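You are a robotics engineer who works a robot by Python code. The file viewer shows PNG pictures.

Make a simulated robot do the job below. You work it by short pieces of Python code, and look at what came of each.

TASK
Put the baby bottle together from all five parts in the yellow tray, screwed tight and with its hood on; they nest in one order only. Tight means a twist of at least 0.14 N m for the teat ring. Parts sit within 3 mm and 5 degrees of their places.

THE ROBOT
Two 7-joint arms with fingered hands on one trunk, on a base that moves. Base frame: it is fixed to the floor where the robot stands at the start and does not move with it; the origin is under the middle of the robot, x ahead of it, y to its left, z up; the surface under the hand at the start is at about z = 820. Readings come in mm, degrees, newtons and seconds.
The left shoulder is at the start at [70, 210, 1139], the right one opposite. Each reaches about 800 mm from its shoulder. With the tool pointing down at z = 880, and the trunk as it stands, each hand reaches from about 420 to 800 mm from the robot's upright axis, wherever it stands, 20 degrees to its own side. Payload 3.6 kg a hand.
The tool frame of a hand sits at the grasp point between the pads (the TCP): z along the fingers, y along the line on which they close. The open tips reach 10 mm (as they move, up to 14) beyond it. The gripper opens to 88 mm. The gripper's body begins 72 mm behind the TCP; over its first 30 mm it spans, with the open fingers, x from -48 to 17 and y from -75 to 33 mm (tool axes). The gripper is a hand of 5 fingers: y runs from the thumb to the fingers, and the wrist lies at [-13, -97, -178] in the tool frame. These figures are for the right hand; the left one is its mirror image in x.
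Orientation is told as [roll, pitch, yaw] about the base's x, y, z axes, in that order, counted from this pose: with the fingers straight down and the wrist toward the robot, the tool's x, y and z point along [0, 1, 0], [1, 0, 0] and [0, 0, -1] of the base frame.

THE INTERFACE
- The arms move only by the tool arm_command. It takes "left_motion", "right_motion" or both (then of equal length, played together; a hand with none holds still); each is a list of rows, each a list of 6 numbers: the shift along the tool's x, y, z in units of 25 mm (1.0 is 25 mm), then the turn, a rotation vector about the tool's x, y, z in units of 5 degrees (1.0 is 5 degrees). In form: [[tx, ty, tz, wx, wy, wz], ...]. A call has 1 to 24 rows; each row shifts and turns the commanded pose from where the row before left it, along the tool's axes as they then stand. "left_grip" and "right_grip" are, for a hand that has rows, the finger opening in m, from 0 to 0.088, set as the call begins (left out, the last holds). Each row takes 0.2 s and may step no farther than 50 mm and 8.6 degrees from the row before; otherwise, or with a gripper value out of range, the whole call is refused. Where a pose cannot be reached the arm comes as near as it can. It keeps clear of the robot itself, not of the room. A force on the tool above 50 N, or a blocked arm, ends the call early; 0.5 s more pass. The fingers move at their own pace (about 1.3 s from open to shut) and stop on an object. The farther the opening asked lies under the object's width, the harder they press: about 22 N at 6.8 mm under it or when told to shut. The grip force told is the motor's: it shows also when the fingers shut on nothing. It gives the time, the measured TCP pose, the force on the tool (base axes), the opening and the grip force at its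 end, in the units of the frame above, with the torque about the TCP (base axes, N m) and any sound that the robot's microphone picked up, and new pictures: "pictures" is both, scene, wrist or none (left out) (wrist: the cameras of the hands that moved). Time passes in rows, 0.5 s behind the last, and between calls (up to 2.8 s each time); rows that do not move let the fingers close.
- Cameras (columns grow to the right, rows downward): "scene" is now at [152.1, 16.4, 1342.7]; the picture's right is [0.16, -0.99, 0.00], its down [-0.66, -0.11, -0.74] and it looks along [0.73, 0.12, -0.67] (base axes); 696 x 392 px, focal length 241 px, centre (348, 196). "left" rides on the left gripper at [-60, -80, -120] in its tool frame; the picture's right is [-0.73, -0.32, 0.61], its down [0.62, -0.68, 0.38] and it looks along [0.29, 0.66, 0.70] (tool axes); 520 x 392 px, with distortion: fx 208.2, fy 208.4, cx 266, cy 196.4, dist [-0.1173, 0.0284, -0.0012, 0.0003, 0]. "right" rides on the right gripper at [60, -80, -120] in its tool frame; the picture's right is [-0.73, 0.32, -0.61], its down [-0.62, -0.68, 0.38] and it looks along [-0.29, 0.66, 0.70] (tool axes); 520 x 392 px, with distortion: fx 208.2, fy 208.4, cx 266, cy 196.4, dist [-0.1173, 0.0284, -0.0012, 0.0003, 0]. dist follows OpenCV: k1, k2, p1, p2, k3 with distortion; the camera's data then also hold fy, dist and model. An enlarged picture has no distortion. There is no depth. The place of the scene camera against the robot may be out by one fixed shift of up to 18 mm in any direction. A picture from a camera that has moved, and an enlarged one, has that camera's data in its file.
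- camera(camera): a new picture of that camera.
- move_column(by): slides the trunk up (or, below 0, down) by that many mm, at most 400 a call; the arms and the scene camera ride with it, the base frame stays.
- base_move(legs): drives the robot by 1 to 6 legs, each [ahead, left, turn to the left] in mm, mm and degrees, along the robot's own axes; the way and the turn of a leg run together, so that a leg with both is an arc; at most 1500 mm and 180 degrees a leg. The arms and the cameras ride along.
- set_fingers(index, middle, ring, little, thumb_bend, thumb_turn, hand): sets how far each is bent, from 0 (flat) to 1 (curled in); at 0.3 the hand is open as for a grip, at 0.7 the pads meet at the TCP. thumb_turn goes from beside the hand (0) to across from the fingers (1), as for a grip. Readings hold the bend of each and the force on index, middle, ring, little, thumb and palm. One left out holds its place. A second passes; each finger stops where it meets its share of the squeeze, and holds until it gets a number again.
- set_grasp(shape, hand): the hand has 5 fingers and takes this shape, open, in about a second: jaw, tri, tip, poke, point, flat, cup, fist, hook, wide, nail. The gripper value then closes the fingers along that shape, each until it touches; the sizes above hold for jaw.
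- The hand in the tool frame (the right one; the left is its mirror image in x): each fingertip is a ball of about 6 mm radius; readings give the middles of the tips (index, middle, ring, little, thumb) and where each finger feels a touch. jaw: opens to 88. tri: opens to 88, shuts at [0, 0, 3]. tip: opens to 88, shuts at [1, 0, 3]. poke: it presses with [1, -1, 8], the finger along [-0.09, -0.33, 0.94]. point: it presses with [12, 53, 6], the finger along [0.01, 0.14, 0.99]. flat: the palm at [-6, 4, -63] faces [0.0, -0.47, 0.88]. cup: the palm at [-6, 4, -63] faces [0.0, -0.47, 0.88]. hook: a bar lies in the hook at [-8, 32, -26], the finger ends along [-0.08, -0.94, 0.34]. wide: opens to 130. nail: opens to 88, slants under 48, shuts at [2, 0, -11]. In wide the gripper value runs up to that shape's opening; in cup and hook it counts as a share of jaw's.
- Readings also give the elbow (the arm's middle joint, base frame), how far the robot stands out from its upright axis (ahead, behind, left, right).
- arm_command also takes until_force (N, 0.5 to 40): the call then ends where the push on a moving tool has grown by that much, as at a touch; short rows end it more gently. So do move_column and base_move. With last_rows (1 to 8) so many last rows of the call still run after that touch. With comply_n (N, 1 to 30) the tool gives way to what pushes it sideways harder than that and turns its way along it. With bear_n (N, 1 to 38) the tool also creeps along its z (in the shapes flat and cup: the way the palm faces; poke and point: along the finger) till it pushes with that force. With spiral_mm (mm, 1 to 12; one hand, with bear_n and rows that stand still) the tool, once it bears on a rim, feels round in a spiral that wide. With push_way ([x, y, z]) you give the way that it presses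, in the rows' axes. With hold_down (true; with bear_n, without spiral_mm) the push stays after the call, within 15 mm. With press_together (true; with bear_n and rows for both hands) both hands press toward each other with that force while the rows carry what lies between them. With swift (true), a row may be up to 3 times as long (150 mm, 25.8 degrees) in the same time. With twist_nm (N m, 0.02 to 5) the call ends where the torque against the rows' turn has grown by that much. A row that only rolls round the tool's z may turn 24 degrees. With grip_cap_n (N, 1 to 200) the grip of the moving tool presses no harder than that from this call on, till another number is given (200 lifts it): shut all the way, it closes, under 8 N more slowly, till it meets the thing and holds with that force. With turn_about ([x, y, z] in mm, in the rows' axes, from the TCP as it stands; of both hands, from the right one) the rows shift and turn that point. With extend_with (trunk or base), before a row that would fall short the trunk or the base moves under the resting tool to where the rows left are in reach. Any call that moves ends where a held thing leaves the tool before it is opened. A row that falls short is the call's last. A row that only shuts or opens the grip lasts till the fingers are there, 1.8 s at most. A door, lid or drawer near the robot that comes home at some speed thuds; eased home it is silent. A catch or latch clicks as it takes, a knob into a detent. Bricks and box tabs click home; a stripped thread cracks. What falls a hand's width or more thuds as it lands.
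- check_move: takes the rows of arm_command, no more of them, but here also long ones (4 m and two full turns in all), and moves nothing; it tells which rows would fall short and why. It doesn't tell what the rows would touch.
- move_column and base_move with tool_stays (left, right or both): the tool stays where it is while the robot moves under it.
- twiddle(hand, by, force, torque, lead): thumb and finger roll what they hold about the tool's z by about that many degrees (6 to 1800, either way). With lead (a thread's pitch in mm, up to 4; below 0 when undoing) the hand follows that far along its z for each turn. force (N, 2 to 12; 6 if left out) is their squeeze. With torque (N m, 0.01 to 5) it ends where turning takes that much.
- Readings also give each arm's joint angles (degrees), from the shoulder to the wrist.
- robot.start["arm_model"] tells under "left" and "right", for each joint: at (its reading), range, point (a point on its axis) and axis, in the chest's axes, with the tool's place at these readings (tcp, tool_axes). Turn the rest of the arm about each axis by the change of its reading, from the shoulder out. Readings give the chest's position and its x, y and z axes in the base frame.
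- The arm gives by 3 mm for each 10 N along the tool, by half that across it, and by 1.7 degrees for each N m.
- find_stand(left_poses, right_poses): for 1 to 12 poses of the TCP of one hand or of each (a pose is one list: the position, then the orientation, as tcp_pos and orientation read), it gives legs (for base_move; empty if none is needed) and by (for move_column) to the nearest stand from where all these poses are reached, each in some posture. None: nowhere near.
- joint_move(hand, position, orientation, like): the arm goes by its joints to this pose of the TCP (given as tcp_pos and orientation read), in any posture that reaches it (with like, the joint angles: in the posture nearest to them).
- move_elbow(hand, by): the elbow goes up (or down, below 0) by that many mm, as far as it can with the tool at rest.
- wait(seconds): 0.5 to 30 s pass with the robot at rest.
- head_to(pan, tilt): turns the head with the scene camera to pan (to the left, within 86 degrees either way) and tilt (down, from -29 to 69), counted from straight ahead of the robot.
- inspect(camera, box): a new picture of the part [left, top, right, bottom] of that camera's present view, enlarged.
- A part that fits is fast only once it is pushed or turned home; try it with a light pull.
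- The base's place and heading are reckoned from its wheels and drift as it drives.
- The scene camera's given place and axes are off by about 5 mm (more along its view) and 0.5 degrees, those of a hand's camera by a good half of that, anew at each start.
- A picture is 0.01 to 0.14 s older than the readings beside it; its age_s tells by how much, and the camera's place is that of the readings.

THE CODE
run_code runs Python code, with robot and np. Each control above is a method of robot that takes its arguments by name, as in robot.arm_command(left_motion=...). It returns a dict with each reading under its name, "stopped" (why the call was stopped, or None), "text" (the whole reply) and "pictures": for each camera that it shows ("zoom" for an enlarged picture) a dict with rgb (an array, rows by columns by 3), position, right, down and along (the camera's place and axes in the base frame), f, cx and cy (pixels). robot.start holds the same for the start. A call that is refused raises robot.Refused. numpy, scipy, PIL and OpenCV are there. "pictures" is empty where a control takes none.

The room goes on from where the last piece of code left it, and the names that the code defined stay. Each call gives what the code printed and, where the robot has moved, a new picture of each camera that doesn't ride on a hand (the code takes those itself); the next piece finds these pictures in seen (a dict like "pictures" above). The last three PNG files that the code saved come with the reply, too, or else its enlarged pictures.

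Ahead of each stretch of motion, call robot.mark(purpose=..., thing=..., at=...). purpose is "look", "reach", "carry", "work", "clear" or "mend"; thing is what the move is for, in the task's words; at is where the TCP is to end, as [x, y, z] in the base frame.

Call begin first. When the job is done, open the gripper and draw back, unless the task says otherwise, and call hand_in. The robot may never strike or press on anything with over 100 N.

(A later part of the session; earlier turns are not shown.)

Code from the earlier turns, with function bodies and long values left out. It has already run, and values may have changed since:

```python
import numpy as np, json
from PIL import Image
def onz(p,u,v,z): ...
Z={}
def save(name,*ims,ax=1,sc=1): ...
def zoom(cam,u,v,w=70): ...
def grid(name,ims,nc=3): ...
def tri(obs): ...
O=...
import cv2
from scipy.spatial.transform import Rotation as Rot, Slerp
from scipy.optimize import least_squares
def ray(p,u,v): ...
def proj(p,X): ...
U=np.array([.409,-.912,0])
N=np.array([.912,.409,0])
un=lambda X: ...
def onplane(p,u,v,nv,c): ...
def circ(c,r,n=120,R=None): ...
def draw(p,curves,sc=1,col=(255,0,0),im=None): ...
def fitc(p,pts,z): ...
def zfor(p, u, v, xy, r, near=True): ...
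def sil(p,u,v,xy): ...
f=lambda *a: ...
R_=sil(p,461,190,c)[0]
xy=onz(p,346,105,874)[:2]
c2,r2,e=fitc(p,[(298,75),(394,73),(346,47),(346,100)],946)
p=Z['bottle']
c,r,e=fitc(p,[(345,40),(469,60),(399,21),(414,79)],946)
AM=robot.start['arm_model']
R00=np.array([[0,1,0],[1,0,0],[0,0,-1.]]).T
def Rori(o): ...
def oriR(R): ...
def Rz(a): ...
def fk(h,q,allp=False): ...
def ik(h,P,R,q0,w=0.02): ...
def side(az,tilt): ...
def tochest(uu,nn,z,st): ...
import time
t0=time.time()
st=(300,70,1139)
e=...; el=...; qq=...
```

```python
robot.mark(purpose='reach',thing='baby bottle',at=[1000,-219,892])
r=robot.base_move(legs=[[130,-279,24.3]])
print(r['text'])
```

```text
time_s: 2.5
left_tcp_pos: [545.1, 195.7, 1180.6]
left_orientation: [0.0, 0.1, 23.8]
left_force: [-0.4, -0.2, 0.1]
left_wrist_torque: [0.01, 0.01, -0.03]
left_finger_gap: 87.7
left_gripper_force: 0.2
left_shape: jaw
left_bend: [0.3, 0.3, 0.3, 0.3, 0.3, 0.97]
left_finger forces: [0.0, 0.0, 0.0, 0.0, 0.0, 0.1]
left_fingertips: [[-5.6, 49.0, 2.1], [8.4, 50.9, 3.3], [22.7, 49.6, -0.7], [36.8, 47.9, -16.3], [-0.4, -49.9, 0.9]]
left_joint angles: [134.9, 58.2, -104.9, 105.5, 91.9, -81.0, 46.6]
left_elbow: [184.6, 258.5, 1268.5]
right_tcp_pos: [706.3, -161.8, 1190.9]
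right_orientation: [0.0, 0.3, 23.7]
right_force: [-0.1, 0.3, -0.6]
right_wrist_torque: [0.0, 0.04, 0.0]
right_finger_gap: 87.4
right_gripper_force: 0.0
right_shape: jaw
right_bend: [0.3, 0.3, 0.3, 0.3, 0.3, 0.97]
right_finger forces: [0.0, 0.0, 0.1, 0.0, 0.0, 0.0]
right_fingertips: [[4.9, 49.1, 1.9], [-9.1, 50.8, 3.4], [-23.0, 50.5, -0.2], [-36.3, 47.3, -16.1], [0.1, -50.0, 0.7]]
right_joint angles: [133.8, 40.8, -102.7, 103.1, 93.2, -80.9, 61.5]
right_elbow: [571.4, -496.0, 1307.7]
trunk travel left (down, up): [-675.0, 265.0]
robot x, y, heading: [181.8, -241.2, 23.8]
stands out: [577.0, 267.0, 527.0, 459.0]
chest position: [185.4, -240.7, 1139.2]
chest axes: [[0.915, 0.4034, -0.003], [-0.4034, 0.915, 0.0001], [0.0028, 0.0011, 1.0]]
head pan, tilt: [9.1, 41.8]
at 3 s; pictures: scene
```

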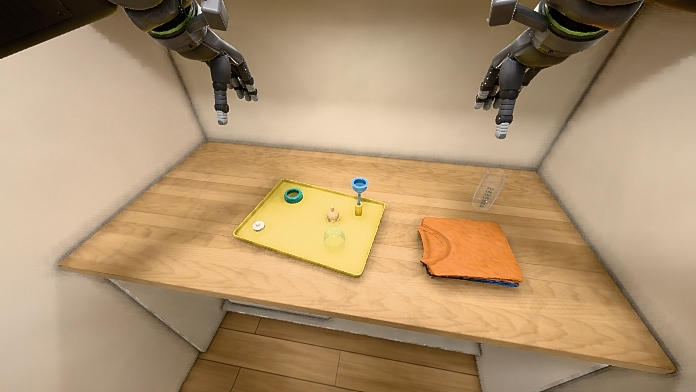

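```python
last=r
S1=seen['scene']
L1=robot.camera(camera='left')['pictures']['left']; R1=robot.camera(camera='right')['pictures']['right']
PP=dict(white=[547,283,840],ring=[689,284,845],teat=[691,135,850],tube=[745,80,900],hood=[617,76,860],bottle=[998,-217,885])
def zat(cam,full,X,w):
    u,v=proj(full,X)[0]; return zoom(cam,u,v,w)
Z1={n:zat('scene',S1,X,100 if n in('tube','bottle') else 60) for n,X in PP.items()}
print({n:(proj(L1,X)[0],proj(R1,X)[0]) for n,X in PP.items()})
save('a.png',L1['rgb'],R1['rgb'],sc=1.5)
grid('b.png',list(Z1.values()),2)
```

```text
{'white': (array([332. , 280.1]), array([-135.5,   82.7])), 'ring': (array([322.8, 219.2]), array([42.9, 94.8])), 'teat': (array([386.5, 200.1]), array([ 76.9, 153. ])), 'tube': (array([403.2, 157.9]), array([119.1, 155.8])), 'hood': (array([430.1, 224.9]), array([ 42.8, 188.6])), 'bottle': (array([536.8,  -5. ]), array([269.7, 226.3]))}
at 3 s; pictures: a.png, b.png
```

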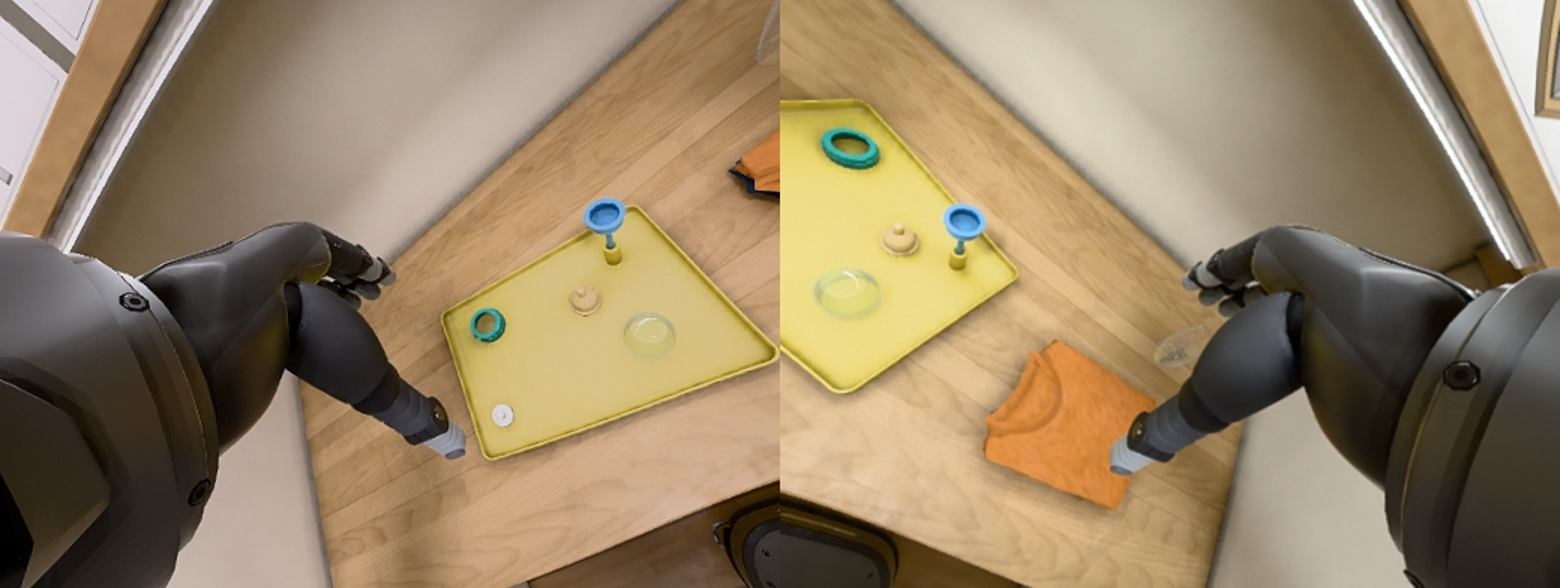

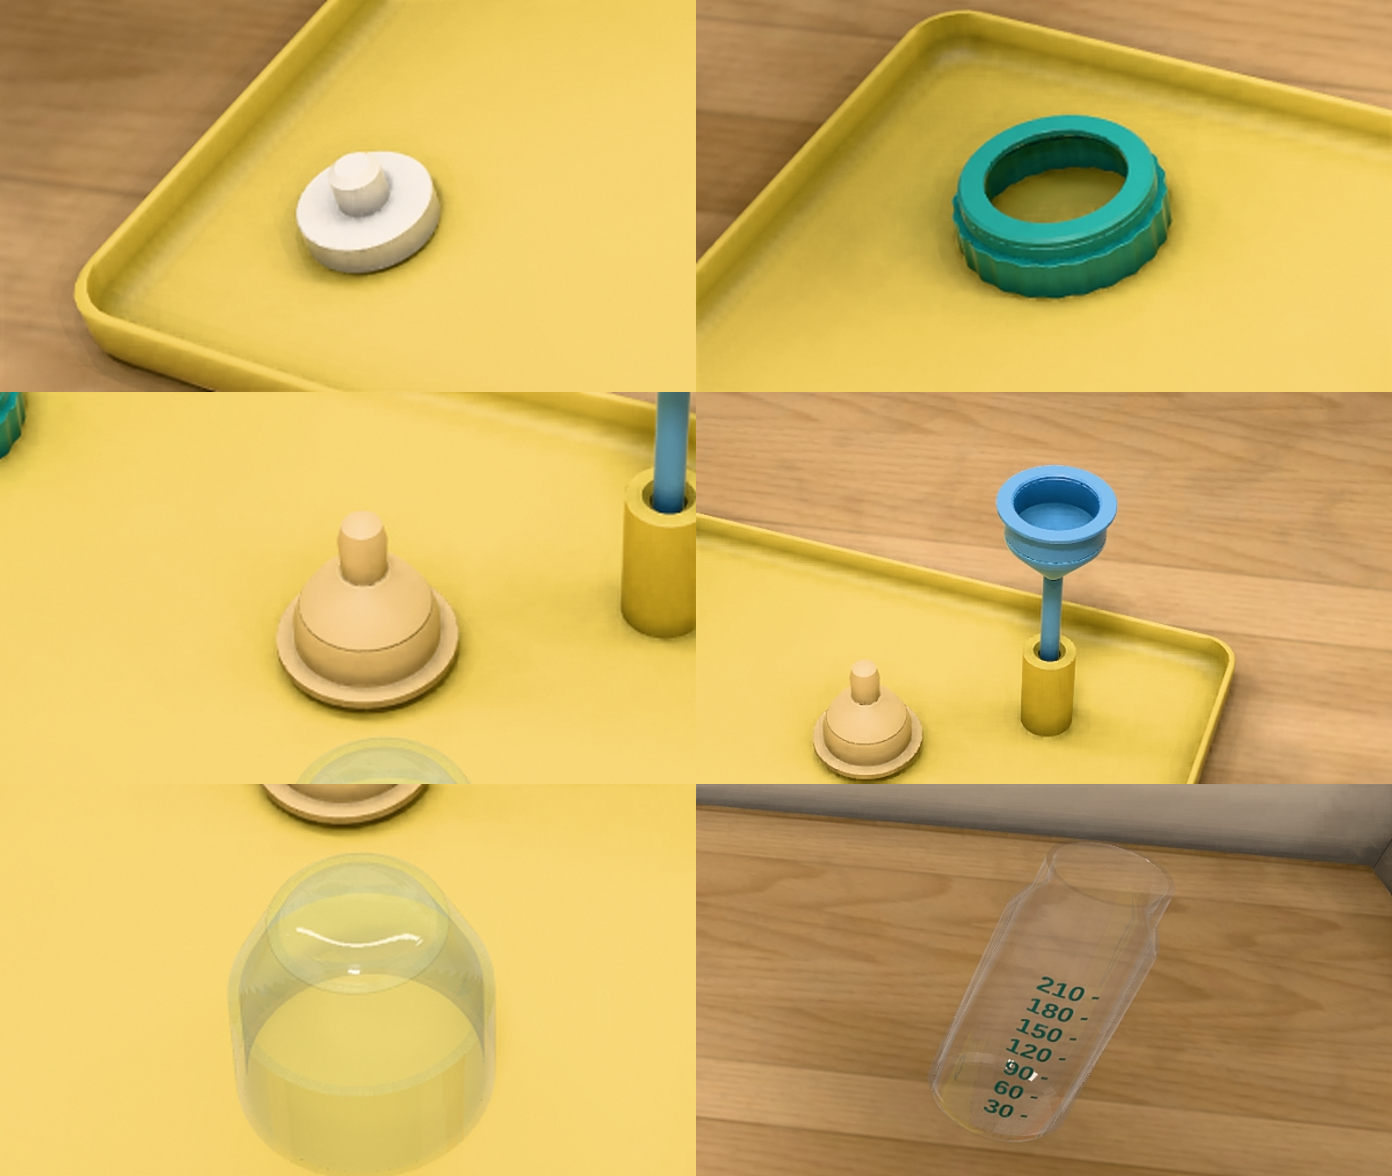

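```python
ZL1={n:zat('left',L1,PP[n],72 if n=='tube' else 60) for n in ('ring','white','teat','tube','hood')}
ZR1={n:zat('right',R1,PP[n],72 if n in('tube','bottle') else 60) for n in ('ring','teat','tube','hood','bottle')}
grid('a.png',list(ZL1.values())); grid('b.png',list(ZR1.values()))
```

```text
at 3 s; pictures: a.png, b.png
```

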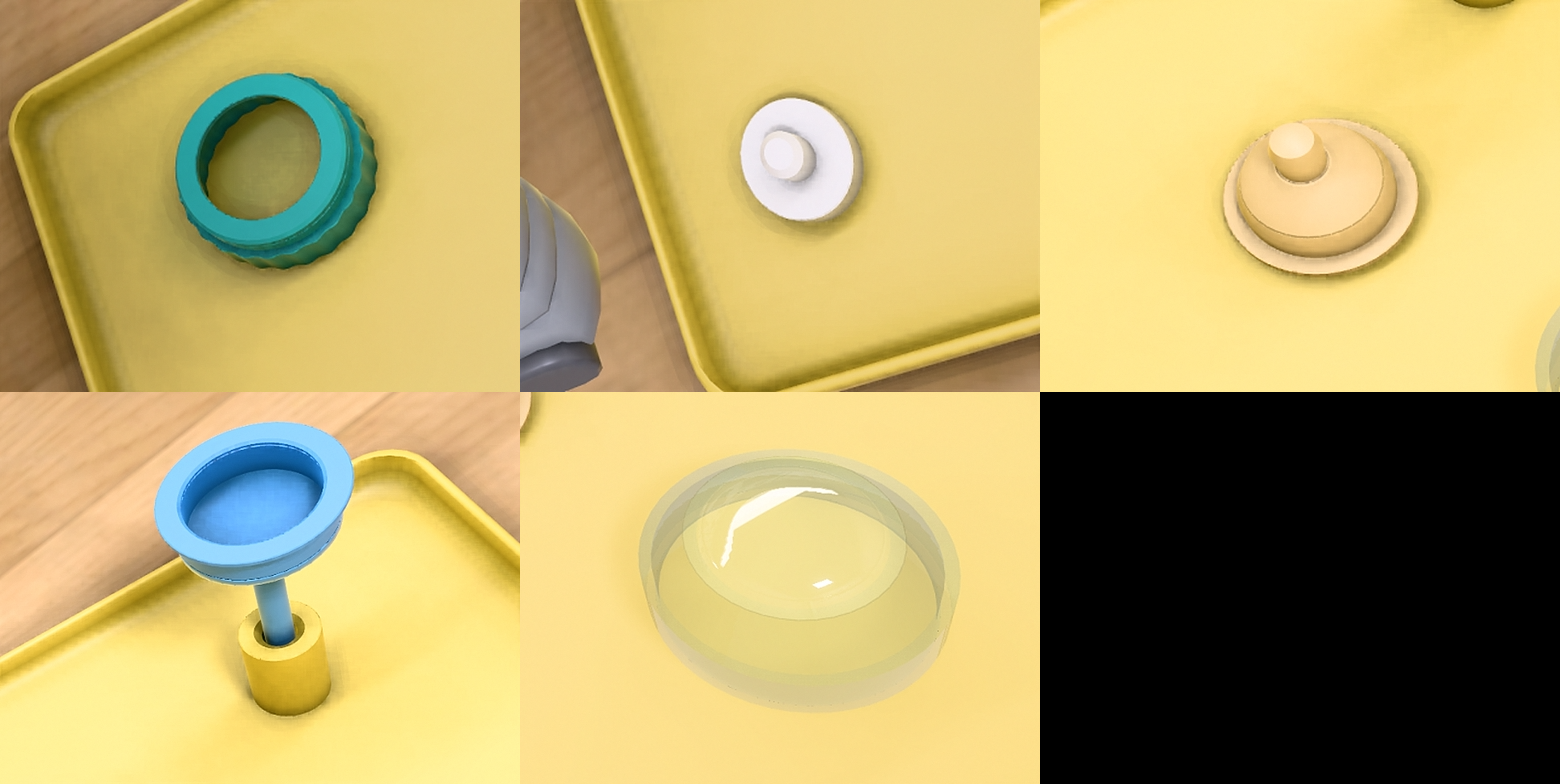

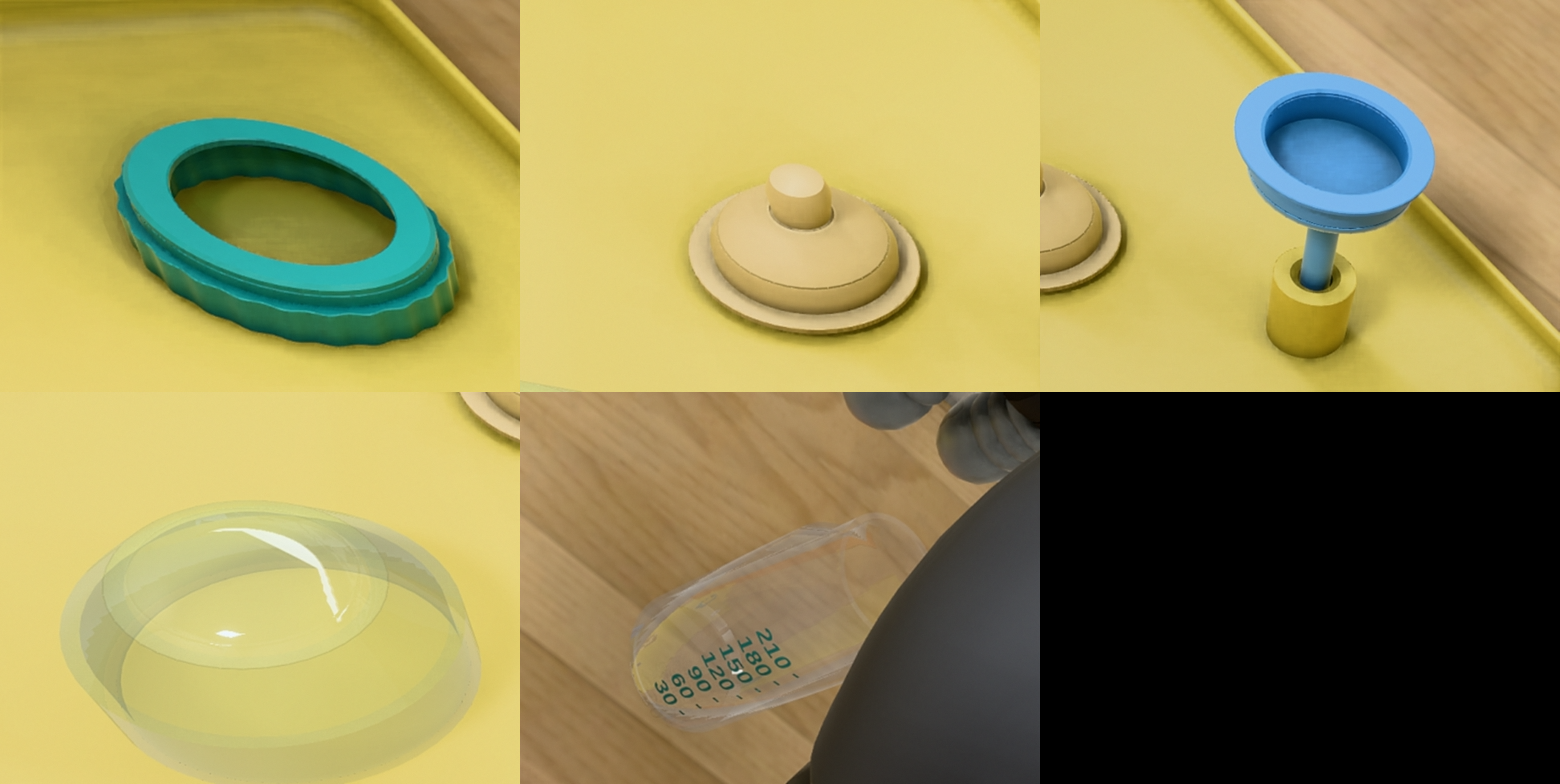

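```python
OBS=[]  # (name,cam,stand,pic,u,v)
for n,o in O.items():
    for (p,u,v),c in zip(o,('scene','left','right')): OBS.append((n,c,0,p,u,v))
for n,uv in dict(white=(353,171),ring=(362.5,178.5),teat=(362,131),tube=(361,112),bottle=(416,88)).items(): OBS.append((n,'scene',1,Z1[n],*uv))
for n,uv in dict(ring=(261,159),white=(262,154),teat=(252,140),tube=(254.5,102)).items(): OBS.append((n,'left',1,ZL1[n],*uv))
for n,uv in dict(ring=(280.5,205),teat=(277,181),tube=(295,143)).items(): OBS.append((n,'right',1,ZR1[n],*uv))
CAL={c:np.zeros(6) for c in ('scene','left','right')}
def cor(p,c,e=None):
    e=CAL[c] if e is None else e
    A=np.stack([p['right'],p['down'],p['along']],1); q=dict(p)
    q['position']=np.array(p['position'])+A@e[:3]; B=A@Rot.from_rotvec(np.radians(e[3:])).as_matrix()
    q['right'],q['down'],q['along']=B.T; return q
PT={}
def bundle(extra=None,show=True):
    global ODO
    names=sorted({o[0] for o in OBS})
    x0=np.r_[np.zeros(21),np.concatenate([tri([(o[3],o[4],o[5]) for o in OBS if o[0]==n])[0] if n not in PT else PT[n] for n in names])]
    def res(x,raw=False):
        E=dict(scene=x[:6],left=x[6:12],right=x[12:18]); od=x[18:21]; P={n:x[21+3*i:24+3*i] for i,n in enumerate(names)}
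        out=[]
        for n,c,st_,p,u,v in OBS:
            X=P[n]
            if st_==0: X=Rz(od[2])@(X-[700,100,0])+[700+od[0],100+od[1],0]
            q=cor(p,c,E[c]); d=(X-q['position'])@q['along']
            e=(proj(q,X)[0]-[u,v])*d/p['f']
            out.append(e if raw else e/(0.35+d/1500))
        if raw: return out
        out+= [E['scene'][:3]/10,E['scene'][3:]/.5,E['left'][:3]/2.5,E['left'][3:]/.3,E['right'][:3]/2.5,E['right'][3:]/.3,od/[8,8,.7]]
        if extra: out+=extra(P,E)
        return np.concatenate([np.atleast_1d(o) for o in out])
    s_=least_squares(res,x0); x=s_.x
    CAL.update(scene=x[:6],left=x[6:12],right=x[12:18]); ODO=x[18:21]
    sd=np.sqrt(np.diag(np.linalg.inv(s_.jac.T@s_.jac)))
    for i,n in enumerate(names): PT[n]=x[21+3*i:24+3*i]
    if show:
        for c in CAL: print(c,CAL[c].round(2).tolist())
        print('odo',ODO,'cost',s_.cost)
        for i,n in enumerate(names): print(n,PT[n],'+-',sd[21+3*i:24+3*i])
        print([ (o[0],o[1][0],o[2],e.round(1).tolist()) for o,e in zip(OBS,res(x,True)) if np.abs(e).max()>.8])
bundle()
c1=cor(S1,'scene');r1=cor(R1,'right')
for a,b in [((425,217),((1055-780)/1.5,340/1.5)),((522,279),((1116-780)/1.5,508/1.5)),((431,276),((986-780)/1.5,456/1.5))]:
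    X,e=tri([(c1,*a),(r1,*b)]); f('cloth',X,un(X),e[0])
for uv in [(360,277),(386,203),(234,234),(285,180)]: f('tray',un(onz(c1,*uv,835)))
for uv in [(58,264),(680,374),(540,170),(209,142)]: f('table',un(onz(c1,*uv,822)))
```

```text
scene [-4.26, 2.03, -0.13, -0.04, 0.73, 0.22]
left [0.04, 0.76, -2.98, -0.08, -0.08, 0.1]
right [-0.19, -1.47, 2.97, 0.03, -0.02, -0.02]
odo [-2.   5.3  0.6] cost 28.053131640186574
bottle [ 996.2 -229.2  943.4] +- [8.7 4.2 6.7]
ring [695.2 278.8 846.4] +- [3.5 5.  7.3]
teat [694.5 128.1 870.5] +- [3.2 3.1 6.6]
tube [746.2  72.5 943.7] +- [3.6 2.6 5.5]
white [551.  275.9 849.4] +- [2.5 4.8 6.9]
[('ring', 's', 0, [0.8, 0.9]), ('ring', 'l', 0, [-1.0, -0.6]), ('teat', 's', 0, [1.3, 0.5]), ('tube', 's', 0, [1.3, 0.7]), ('white', 's', 0, [2.1, 0.9]), ('white', 's', 1, [-1.0, -0.9]), ('ring', 's', 1, [-2.5, -0.5]), ('teat', 's', 1, [-1.0, -0.5]), ('tube', 's', 1, [-1.2, -0.8]), ('ring', 'l', 1, [1.0, -0.3])]
cloth [ 801.5 -101.5  863.4] [420.4 689.4 863.4] [ 0.2 -2.7 -0.2]
cloth [ 744.  -344.6  855.5] [618.6 537.5 855.5] [-0.1  0.4 -0.2]
cloth [ 653.1 -177.   843.1] [428.5 523.3 843.1] [-0.4  3.4 -0.3]
tray [266.3 503.4 835. ]
tray [319.5 758.6 835. ]
tray [-78.8 579.6 835. ]
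tray [-21.5 822.4 835. ]
table [-465.5  440.3  822. ]
table [849. 405. 822.]
table [ 878.4 1031.9  822. ]
table [-435.5 1042.   822. ]
at 3 s; pictures: none, as the robot has not moved
```

```python
robot.mark(purpose='reach',thing='vent tube',at=[746,72,942])
r=robot.set_grasp(shape='tri',hand='left'); last=r
print({k:v for k,v in r.items() if k.startswith('left')})
p=robot.camera(camera='left')['pictures']['left']
z=zoom('scene',225,75,200)
save('a.png',p['rgb'],z['rgb'])
```

```text
{'left_tcp_pos': [543.0, 196.2, 1182.3], 'left_orientation': [-0.1, 0.0, 23.8], 'left_force': [1.0, -0.5, -0.5], 'left_wrist_torque': [-0.07, 0.0, -0.03], 'left_finger_gap': 85.9, 'left_gripper_force': 0.0, 'left_shape': 'tri', 'left_bend': [0.31, 0.3, 0.92, 0.92, 0.3, 0.97], 'left_finger forces': [0.0, 0.0, 0.1, 0.0, 0.0, 0.0], 'left_fingertips': [[-7.3, 48.9, 1.7], [7.1, 49.6, 2.8], [21.9, -5.7, -42.6], [30.6, -7.1, -46.3], [-0.4, -49.9, 0.9]], 'left_joint angles': [134.9, 58.2, -104.9, 105.5, 91.9, -81.0, 46.7], 'left_elbow': [184.6, 258.5, 1268.5]}
at 3 s; pictures: scene, a.png
```

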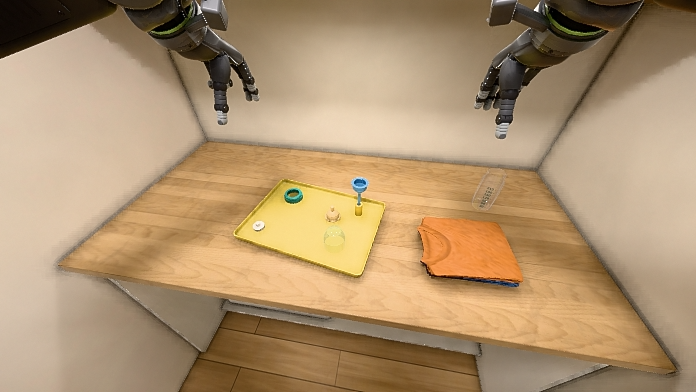

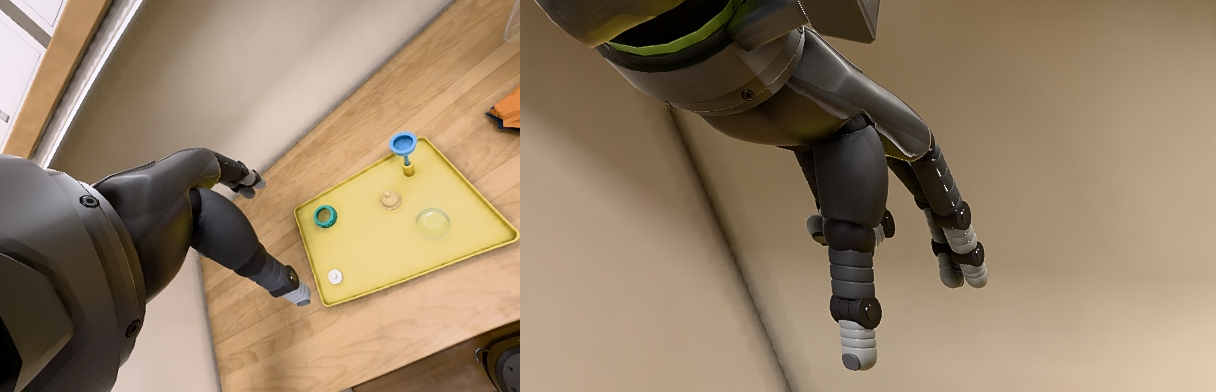

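```python
from scipy.interpolate import CubicSpline, PchipInterpolator
def pose(h,r=None):
    r=r or last; return np.array(r[h+'_tcp_pos'],float),Rori(r[h+'_orientation'])
def torows(Ps,Rs):
    return [list(np.r_[Rs[i].T@(Ps[i+1]-Ps[i])/25,np.degrees(Rot.from_matrix(Rs[i].T@Rs[i+1]).as_rotvec())/5]) for i in range(len(Ps)-1)]
def ease(n,k=0.3,k2=None):
    k2=k if k2 is None else k2
    t=np.linspace(0,1,400); v=np.minimum(1,np.minimum((t+.03)/k if k else 1+0*t,(1.03-t)/k2 if k2 else 1+0*t)); v=np.sin(v*np.pi/2); c=np.r_[0,np.cumsum(v[1:])]; c/=c[-1]
    return np.interp(np.linspace(0,1,n+1),t,c)
def bez(C,t):
    C=np.array(C,float)
    while len(C)>1: C=C[:-1]*(1-t)+C[1:]*t
    return C[0]
def path(h,ctrl,R1=None,n=10,rot=(0,1),start=None,k=0.3,k2=None):
    P0,R0_=start or pose(h); R1=R0_ if R1 is None else R1
    C=[P0]+[np.array(c,float) for c in ctrl]
    T=np.linspace(0,1,300); B=np.array([bez(C,t) for t in T]); L=np.r_[0,np.cumsum(np.linalg.norm(np.diff(B,axis=0),axis=1))]+T*1e-6; L/=L[-1]
    e=ease(n,k,k2); Ps=[np.array([np.interp(x,L,B[:,j]) for j in range(3)]) for x in e]
    rv=Rot.from_matrix(R1@R0_.T).as_rotvec()
    Rs=[Rot.from_rotvec(rv*np.clip((x-rot[0])/(rot[1]-rot[0]),0,1)).as_matrix()@R0_ for x in e]
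    return Ps,Rs
def mx(rows):
    a=np.array(rows); return np.linalg.norm(a[:,:3],axis=1).max()*25,np.linalg.norm(a[:,3:],axis=1).max()*5
def show(r,hs=('left','right')):
    global last; last=r
    print('t',r['time_s'],'stopped:',r['stopped'])
    for h in hs:
        print(h,*[f"{k}={r.get(h+'_'+k)}" for k in('tcp_pos','orientation','force','wrist_torque','finger_gap','gripper_force','finger forces','fingertips','joint angles','elbow')])
    known=('time_s','left_','right_','trunk','robot x','stands','chest','head pan')
    print([l for l in r['text'].split('\n') if not l.startswith(known)], r.get('chest position'))
AZ=59;TILT=20
RB=side(AZ,TILT); fw=np.array([np.cos(np.radians(AZ)),np.sin(np.radians(AZ)),0])
GB=np.array([996,-229,890.]); pre=GB-fw*75+[0,0,25]
Pr,Rr=path('right',[pre-fw*60+[0,0,120],pre],RB,n=20)
YL=-10
Pl,Rl=path('left',[[735,80,1100],[746,72,985]],Rori([0,0,YL]),n=20)
rr,rl=torows(Pr,Rr),torows(Pl,Rl); print(mx(rr),mx(rl))
print(robot.check_move(left_motion=rl,right_motion=rr)['text'])
for P,R in zip(Pr[::2],Rr[::2]): f(un(P),un(P+R@[-13,-97,-178]),un(P+R@[60,-80,-120]))
```

```text
(np.float64(24.866895332355696), np.float64(5.17808382386563)) (np.float64(19.33990631175106), np.float64(2.0184884514986927))
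every row is in reach
left fingertips at the last pose, as now bent (base frame): [[793.0, 56.0, 982.0], [796.0, 69.0, 981.0], [744.0, 94.0, 1028.0], [744.0, 103.0, 1031.0], [696.0, 80.0, 984.0]]
right fingertips at the last pose, as now bent (base frame): [[1001.0, -316.0, 920.0], [1000.0, -320.0, 907.0], [996.0, -326.0, 894.0], [984.0, -342.0, 888.0], [915.0, -267.0, 916.0]]
[ 436.   577.8 1191.5] [ 448.3  481.4 1369.8] [ 375.4  498.8 1311.8]
[ 452.   585.7 1181.7] [ 469.8  483.5 1356.3] [ 394.7  505.5 1302.9]
[ 482.8  601.4 1161.7] [ 510.3  487.7 1327.8] [ 432.1  518.6 1284.1]
[ 519.6  621.  1136. ] [ 556.3  493.  1289.4] [ 476.7  534.2 1258.6]
[ 555.4  641.3 1108.2] [ 598.2  499.1 1246.7] [ 520.   549.8 1229.7]
[ 589.1  662.3 1078.2] [ 634.3  506.4 1200.2] [ 560.3  565.5 1197.3]
[ 619.4  683.9 1045.4] [ 663.7  515.6 1149.9] [ 596.4  581.4 1160.8]
[ 644.5  706.2 1008.7] [ 684.3  526.9 1095.3] [ 626.1  597.7 1119.5]
[660.3 728.5 968.3] [ 692.3  540.2 1037.3] [ 645.2  614.  1073.5]
[662.5 745.5 932.8] [685.9 551.6 988.1] [ 649.1  626.4 1032.9]
[659.  753.2 915. ] [677.5 556.9 963.7] [ 646.1  631.8 1012.4]
at 3 s; pictures: scene
```

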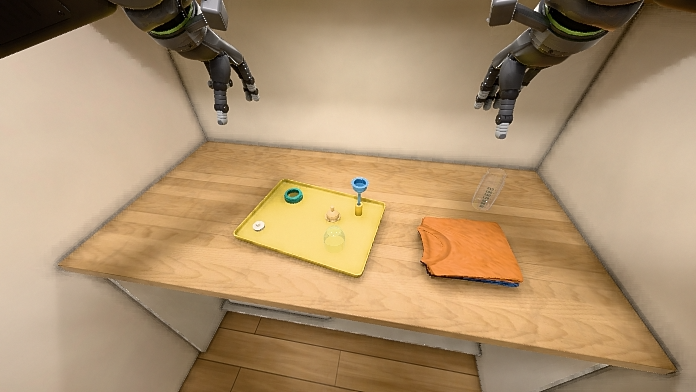

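```python
def chest(r=None):
    r=r or last; return np.array(r['chest position'],float),np.array(r['chest axes'],float).T
def ikw(h,P,R,q0,w=.02):
    c,A=chest(); return ik(h,A.T@(np.array(P)-c),A.T@R,q0,w)
def fkw(h,q):
    c,A=chest(); P,R,pts=fk(h,q,True); return A@P+c,A@R,pts@A.T+c
AZ=56;TILT=20
RB=side(AZ,TILT); fw=np.array([np.cos(np.radians(AZ)),np.sin(np.radians(AZ)),0])
pre=GB-fw*85+[0,0,38]
q1,e,m=ikw('right',pre,RB,[35,15,-5,80,5,-35,85]); f(q1,e,m, oriR(RB))
q0=np.array(last['right_joint angles'])
for t in np.linspace(0,1,11):
    P,R,pts=fkw('right',q0+(q1-q0)*t); f(t,'tcp',un(P),'wrist',un(pts[6]),'elbow',un(pts[3]),'low',un(P+R@[-48,48,-16]))
f(ikw('right',GB,RB,q1)[0])
for az in (65,75,85):
    X=U*335+N*520+[0,0,890]; q,e,m=ikw('right',X,side(az,TILT),q1); f(az,X,q,e,m,un(fkw('right',q)[2][3]))
```

```text
[ 22.5  25.9   2.   87.5  19.3 -37.1  82.9] 0.0 43.9 [ 70.   0. -34.]
0.0 tcp [ 435.1  574.1 1193.4] wrist [ 447.2  510.3 1327.3] elbow [ 684.8  318.7 1309.1] low [ 483.4  621.7 1209.4]
0.1 tcp [ 393.5  600.3 1187.9] wrist [ 427.2  528.5 1313.9] elbow [ 677.8  349.3 1277.3] low [ 440.2  650.3 1201.4]
0.2 tcp [ 359.6  623.5 1186. ] wrist [ 415.4  546.3 1300.3] elbow [ 671.4  373.7 1239.6] low [ 405.8  674.8 1195.3]
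0.3 tcp [ 338.1  646.7 1186.3] wrist [ 413.5  565.  1285.2] elbow [ 665.7  390.9 1197.1] low [ 384.9  698.2 1190. ]
0.4 tcp [ 332.8  672.3 1185.6] wrist [ 422.4  585.1 1266.2] elbow [ 660.6  400.  1151.1] low [ 381.   722.6 1182.5]
0.5 tcp [ 346.2  701.  1178.9] wrist [ 442.6  605.9 1240.4] elbow [ 656.1  400.2 1103.3] low [ 396.3  748.1 1167.9]
0.6 tcp [ 378.9  730.8 1160.6] wrist [ 473.7  625.  1205. ] elbow [ 652.1  391.3 1055.3] low [ 431.3  772.7 1141.6]
0.7 tcp [ 430.1  756.9 1126.5] wrist [ 514.6  638.7 1158.4] elbow [ 648.7  373.  1008.8] low [ 484.5  791.3 1099.7]
0.8 tcp [ 497.   772.7 1074.6] wrist [ 563.4  642.1 1100.5] elbow [645.6 345.6 965.7] low [ 553.1  797.1 1041.2]
0.9 tcp [ 575.6  770.2 1006.6] wrist [ 617.9  630.1 1033.5] elbow [642.7 309.6 927.8] low [632.7 782.5 968.7]
1.0 tcp [661.  742.6 928. ] wrist [675.5 598.4 962. ] elbow [640.  266.  896.9] low [718.4 741.2 888.4]
[ 35.5  18.2  -5.7  64.3  10.3 -25.4  85.9]
65 [611.3 -92.8 890. ] [-12.2   5.4 -32.5 129.7 -39.7 -51.  112. ] 0.0 14.3 [517.2  93.8 835.2]
75 [611.3 -92.8 890. ] [-10.6  11.7 -29.  131.  -22.5 -46.4 103.6] 0.0 13.0 [552.7 104.1 837.6]
85 [611.3 -92.8 890. ] [ -7.8  18.5 -26.2 130.5  -4.3 -42.1  95. ] 0.0 13.5 [589.4 120.2 844.6]
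at 3 s; pictures: none, as the robot has not moved
```

```python
robot.mark(purpose='reach',thing='baby bottle',at=GB.tolist())
r=robot.joint_move(hand='right',position=pre.tolist(),orientation=oriR(RB).tolist(),like=q1.tolist()); show(r,['right'])
R2=robot.camera(camera='right')['pictures']['right']
bx=PT['bottle']
def bottlecurves(c,zt): return [circ([c[0],c[1],zt],22.5),circ([c[0],c[1],zt-24],28),circ([c[0],c[1],zt-120],28)]
Image.fromarray(draw(cor(R2,'right'),bottlecurves(bx,bx[2]),2)).save('a.png')
ZB2=zat('right',R2,[bx[0],bx[1],890],210)
save('b.png',ZB2['rgb'],sc=2)
```

```text
t 7.4 stopped: None
right tcp_pos=[949.1, -299.8, 929.0] orientation=[69.9, 0.1, -33.9] force=[0.1, 0.4, 0.0] wrist_torque=[0.0, 0.04, -0.02] finger_gap=87.8 gripper_force=0.1 finger forces=[0.1, 0.0, 0.1, 0.0, 0.1, 0.1] fingertips=[[4.9, 49.1, 1.9], [-9.1, 50.8, 3.4], [-23.0, 50.5, -0.2], [-36.3, 47.3, -16.1], [0.1, -50.0, 0.7]] joint angles=[22.2, 29.4, -1.4, 88.7, 18.3, -36.9, 88.6] elbow=[512.5, -491.5, 902.0]
[] [183.9, -240.7, 1138.8]
at 7 s; pictures: scene, a.png, b.png
```

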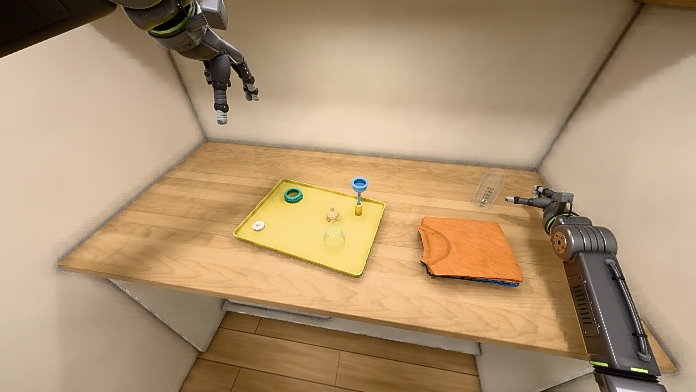

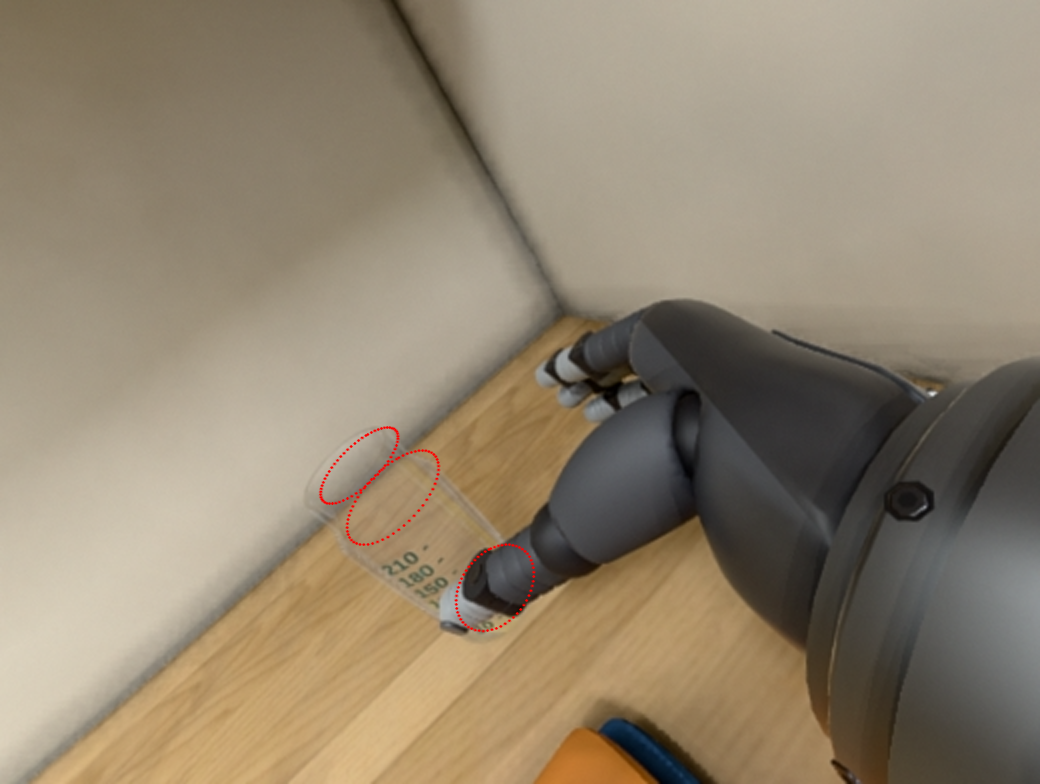

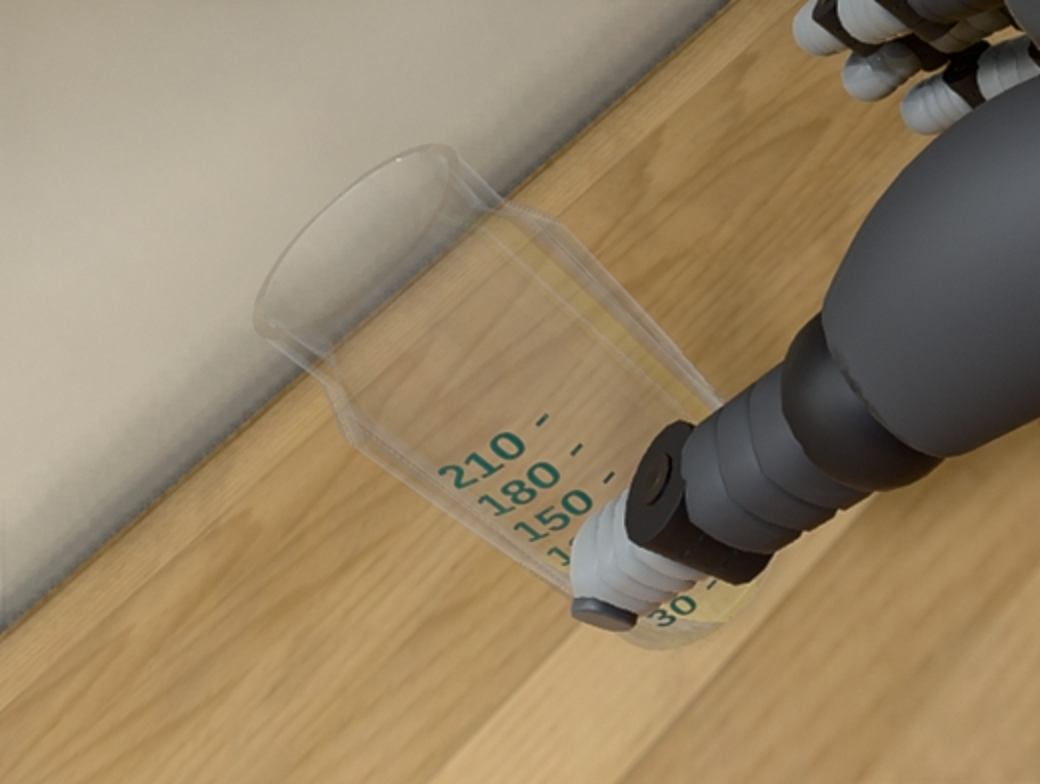

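```python
S2=seen['scene']
def tipsw(h,r=None):
    P,R=pose(h,r); return np.array((r or last)[h+'_fingertips'])@R.T+P
def ball(p,X,r=6):
    d=X-p['position']; d/=np.linalg.norm(d); a=np.cross(d,[0,0,1.]); a/=np.linalg.norm(a); return circ(X,r,40,np.stack([a,np.cross(d,a),d],1))
def tipov(p,cam,h,sc=1,r=None):
    q=cor(p,cam); return draw(q,[ball(q,X) for X in tipsw(h,r)],sc)
zr1=zoom('right',290,195,70); zr2=zoom('right',230,305,70); zl1=zoom('left',245,185,70); zl2=zoom('left',297,295,70)
zs1=zoom('scene',522,197,70); zs2=zoom('scene',236,108,100)
grid('a.png',[tipov(zr1,'right','right'),tipov(zr2,'right','right'),tipov(zl1,'left','left'),tipov(zl2,'left','left')],2)
grid('b.png',[tipov(zs1,'scene','right'),tipov(zs2,'scene','left')],2)
```

```text
at 7 s; pictures: a.png, b.png
```

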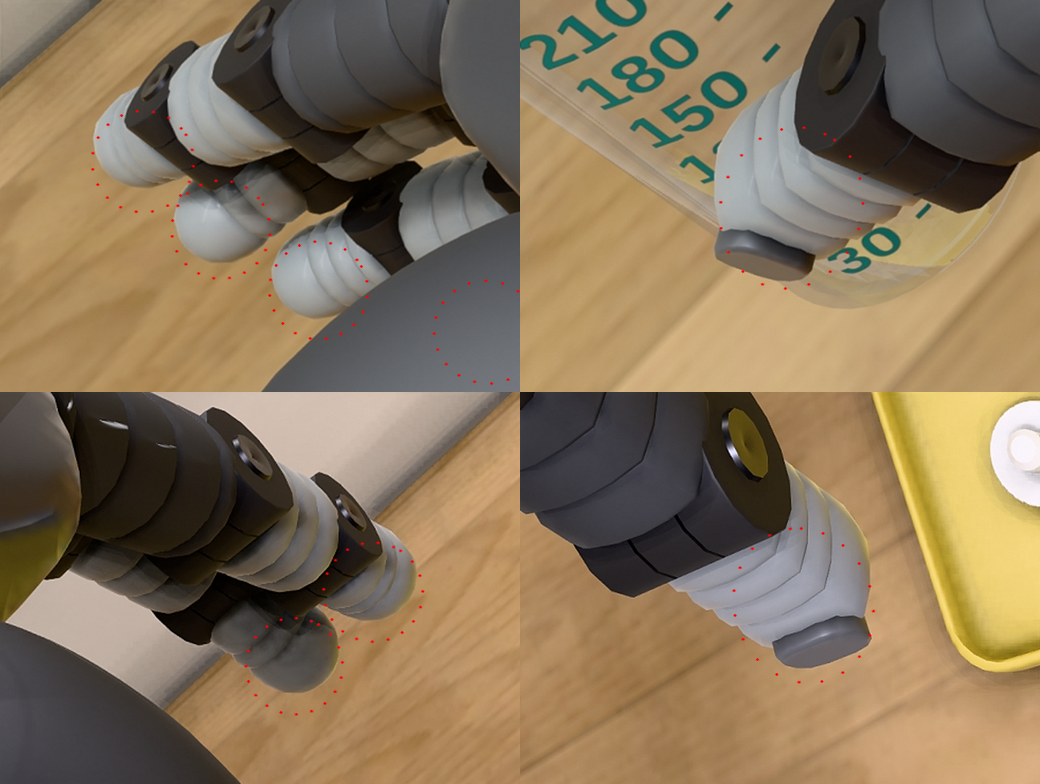

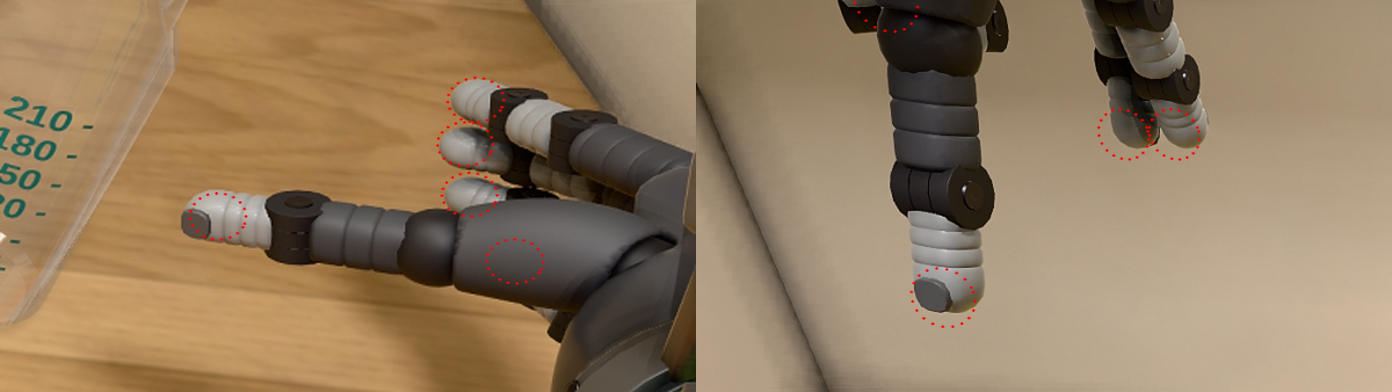

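```python
FIX=[]
tr,tl=tipsw('right'),tipsw('left')
FIX+=[('right',zr1,tr[0],133,143),('right',zr1,tr[1],217,220),('right',zr1,tr[2],312,277),('left',zl1,tl[0],377,186),('left',zl1,tl[1],296,259),
 ('scene',zs1,tr[0],472,99),('scene',zs1,tr[1],463,146),('scene',zs1,tr[2],465,196),('scene',zs2,tl[0],490,126),('scene',zs2,tl[1],437,127)]
def fixres(P,E):
    out=[]
    for c,p,X,u,v in FIX:
        q=cor(p,c,E[c]); d=(X-q['position'])@q['along']; out.append((proj(q,X)[0]-[u,v])*d/p['f']/1.5)
    return out
OBS.append(('bottle','right',1,ZB2,176,119.5))
bundle(fixres); print(np.array(fixres(PT,CAL)).round(1).tolist())
q=cor(ZB2,'right'); b=PT['bottle']
f('sil',[sil(q,u/2,v/2,b[:2]) for u,v in [(256,325),(452,150),(328,385),(503,203),(354,447),(562,222),(570,598),(720,400)]])
f('bottom',zfor(q,690/2,645/2,b[:2],28),zfor(q,745/2,610/2,b[:2],28))
Image.fromarray(draw(q,bottlecurves(b,b[2]),2)).save('a.png')
```

```text
scene [-5.64, 5.73, -0.75, 0.22, 0.81, 0.11]
left [-0.88, 3.09, -4.67, 0.08, 0.15, 0.08]
right [0.54, -0.05, 1.44, 0.12, -0.15, -0.11]
odo [-2.6  6.7  0.8] cost 33.567676221437026
bottle [ 985.  -227.7  950.1] +- [2.1 0.7 1.3]
ring [692.  276.1 849.6] +- [2.  2.1 2.6]
teat [691.7 126.4 872.7] +- [1.8 1.3 2.4]
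tube [743.4  70.9 945.6] +- [1.8 1.  1.9]
white [549.3 274.3 850.6] +- [1.6 2.2 2.9]
[('ring', 'l', 0, [-0.9, -0.4]), ('teat', 's', 0, [1.5, 0.5]), ('tube', 's', 0, [1.6, 0.7]), ('white', 's', 0, [1.9, 1.0]), ('white', 's', 1, [-1.0, -1.1]), ('ring', 's', 1, [-2.5, -0.7]), ('tube', 's', 1, [-0.7, -0.9]), ('bottle', 's', 1, [-0.9, 0.1]), ('ring', 'l', 1, [1.0, -0.1])]
[[0.5, 0.8], [0.0, 0.0], [0.2, 0.3], [-0.1, 0.0], [0.1, 0.1], [0.3, 0.4], [0.0, -0.2], [0.5, -0.1], [-0.9, 0.4], [-0.5, 0.3]]
sil [[ 21.2 951.9]
 [ 24.3 950.3]
 [ 22.  933.3]
 [ 24.2 933.9]
 [ 27.7 920.8]
 [ 30.2 921.4]
 [ 27.1 851.1]
 [ 28.5 851.4]]
bottom 828.4 826.5
at 7 s; pictures: a.png
```

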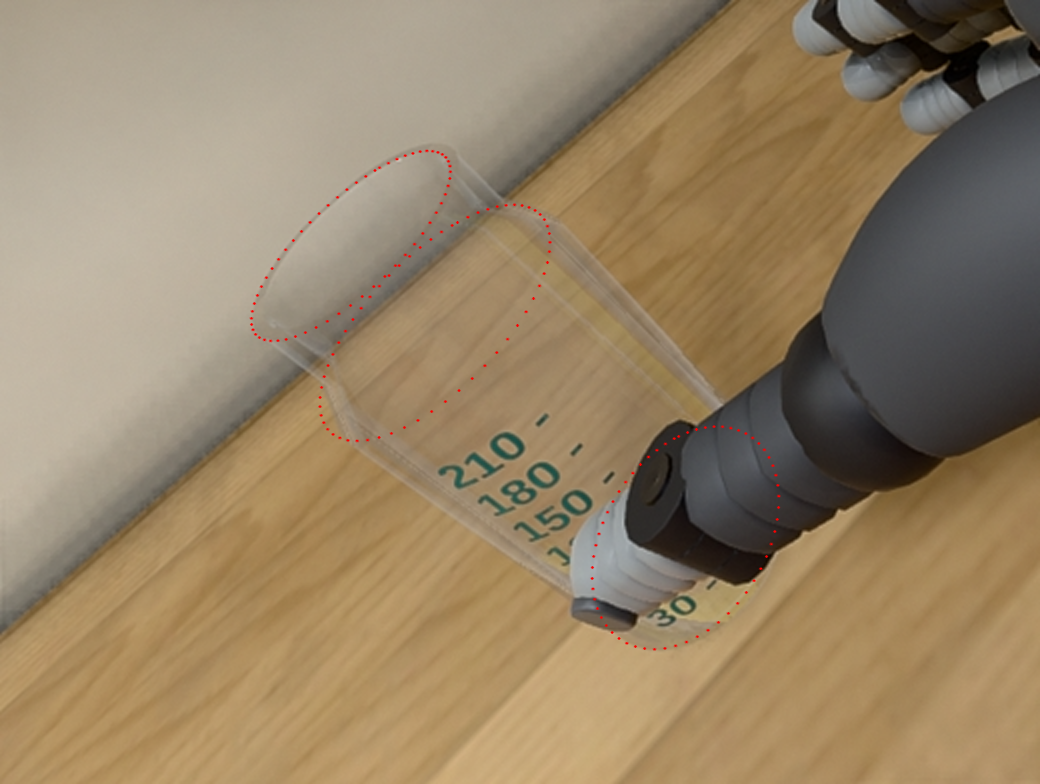

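```python
GB=np.array([985.3,-228.7,890.])
robot.mark(purpose='reach',thing='baby bottle',at=GB.tolist())
Pr,Rr=path('right',[GB-fw*35+[0,0,4],GB],RB,n=13)
Pl,Rl=path('left',[[735,75,1100],[743.4,70.9,985]],Rori([0,0,YL]),n=13)
rr,rl=torows(Pr,Rr),torows(Pl,Rl); print(mx(rr),mx(rl))
r=robot.arm_command(left_motion=rl,right_motion=rr,left_grip=0.066,right_grip=0.08); show(r)
R3=robot.camera(camera='right')['pictures']['right']; L3=robot.camera(camera='left')['pictures']['left']
b=np.array([985.3,-228.7,950.5])
Image.fromarray(draw(cor(R3,'right'),bottlecurves(b,b[2]),2)).save('a.png')
Image.fromarray(draw(cor(L3,'left'),[circ(PT['tube'],22.6)],2)).save('b.png')
```

```text
(np.float64(8.267876704503035), np.float64(0.01591773365223172)) (np.float64(29.69782271705116), np.float64(3.1053536540535323))
t 11.2 stopped: None
left tcp_pos=[743.8, 69.8, 984.5] orientation=[0.1, 0.0, -9.9] force=[-0.4, 0.2, -0.8] wrist_torque=[0.01, 0.03, 0.0] finger_gap=68.7 gripper_force=0.0 finger forces=[0.0, 0.0, 0.0, 0.1, 0.0, 0.1] fingertips=[[-6.3, 39.2, 4.0], [7.3, 38.7, 2.6], [21.0, -6.2, -48.0], [30.4, -7.5, -50.7], [0.0, -39.1, 2.8]] joint angles=[104.9, 26.5, -108.9, 78.7, 92.7, -45.6, 21.1] elbow=[371.0, 194.5, 1202.4]
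right tcp_pos=[985.4, -228.0, 890.9] orientation=[69.9, 0.1, -33.9] force=[0.7, -0.5, 0.5] wrist_torque=[-0.02, 0.02, 0.01] finger_gap=80.5 gripper_force=0.1 finger forces=[0.1, 0.1, 0.0, 0.0, 0.0, 0.0] fingertips=[[5.4, 46.2, 2.9], [-9.4, 46.0, 2.7], [-22.8, 46.0, 0.0], [-36.0, 42.5, -12.5], [-0.4, -47.0, 2.1]] joint angles=[32.3, 18.2, -4.8, 70.6, 8.7, -28.6, 87.4] elbow=[535.6, -420.7, 905.6]
["left joints allow a turn about the tool's z of: [60.0, -100.0]", "right joints allow a turn about the tool's z of: [100.0, -70.0]"] [184.5, -239.8, 1137.1]
at 11 s; pictures: scene, a.png, b.png
```

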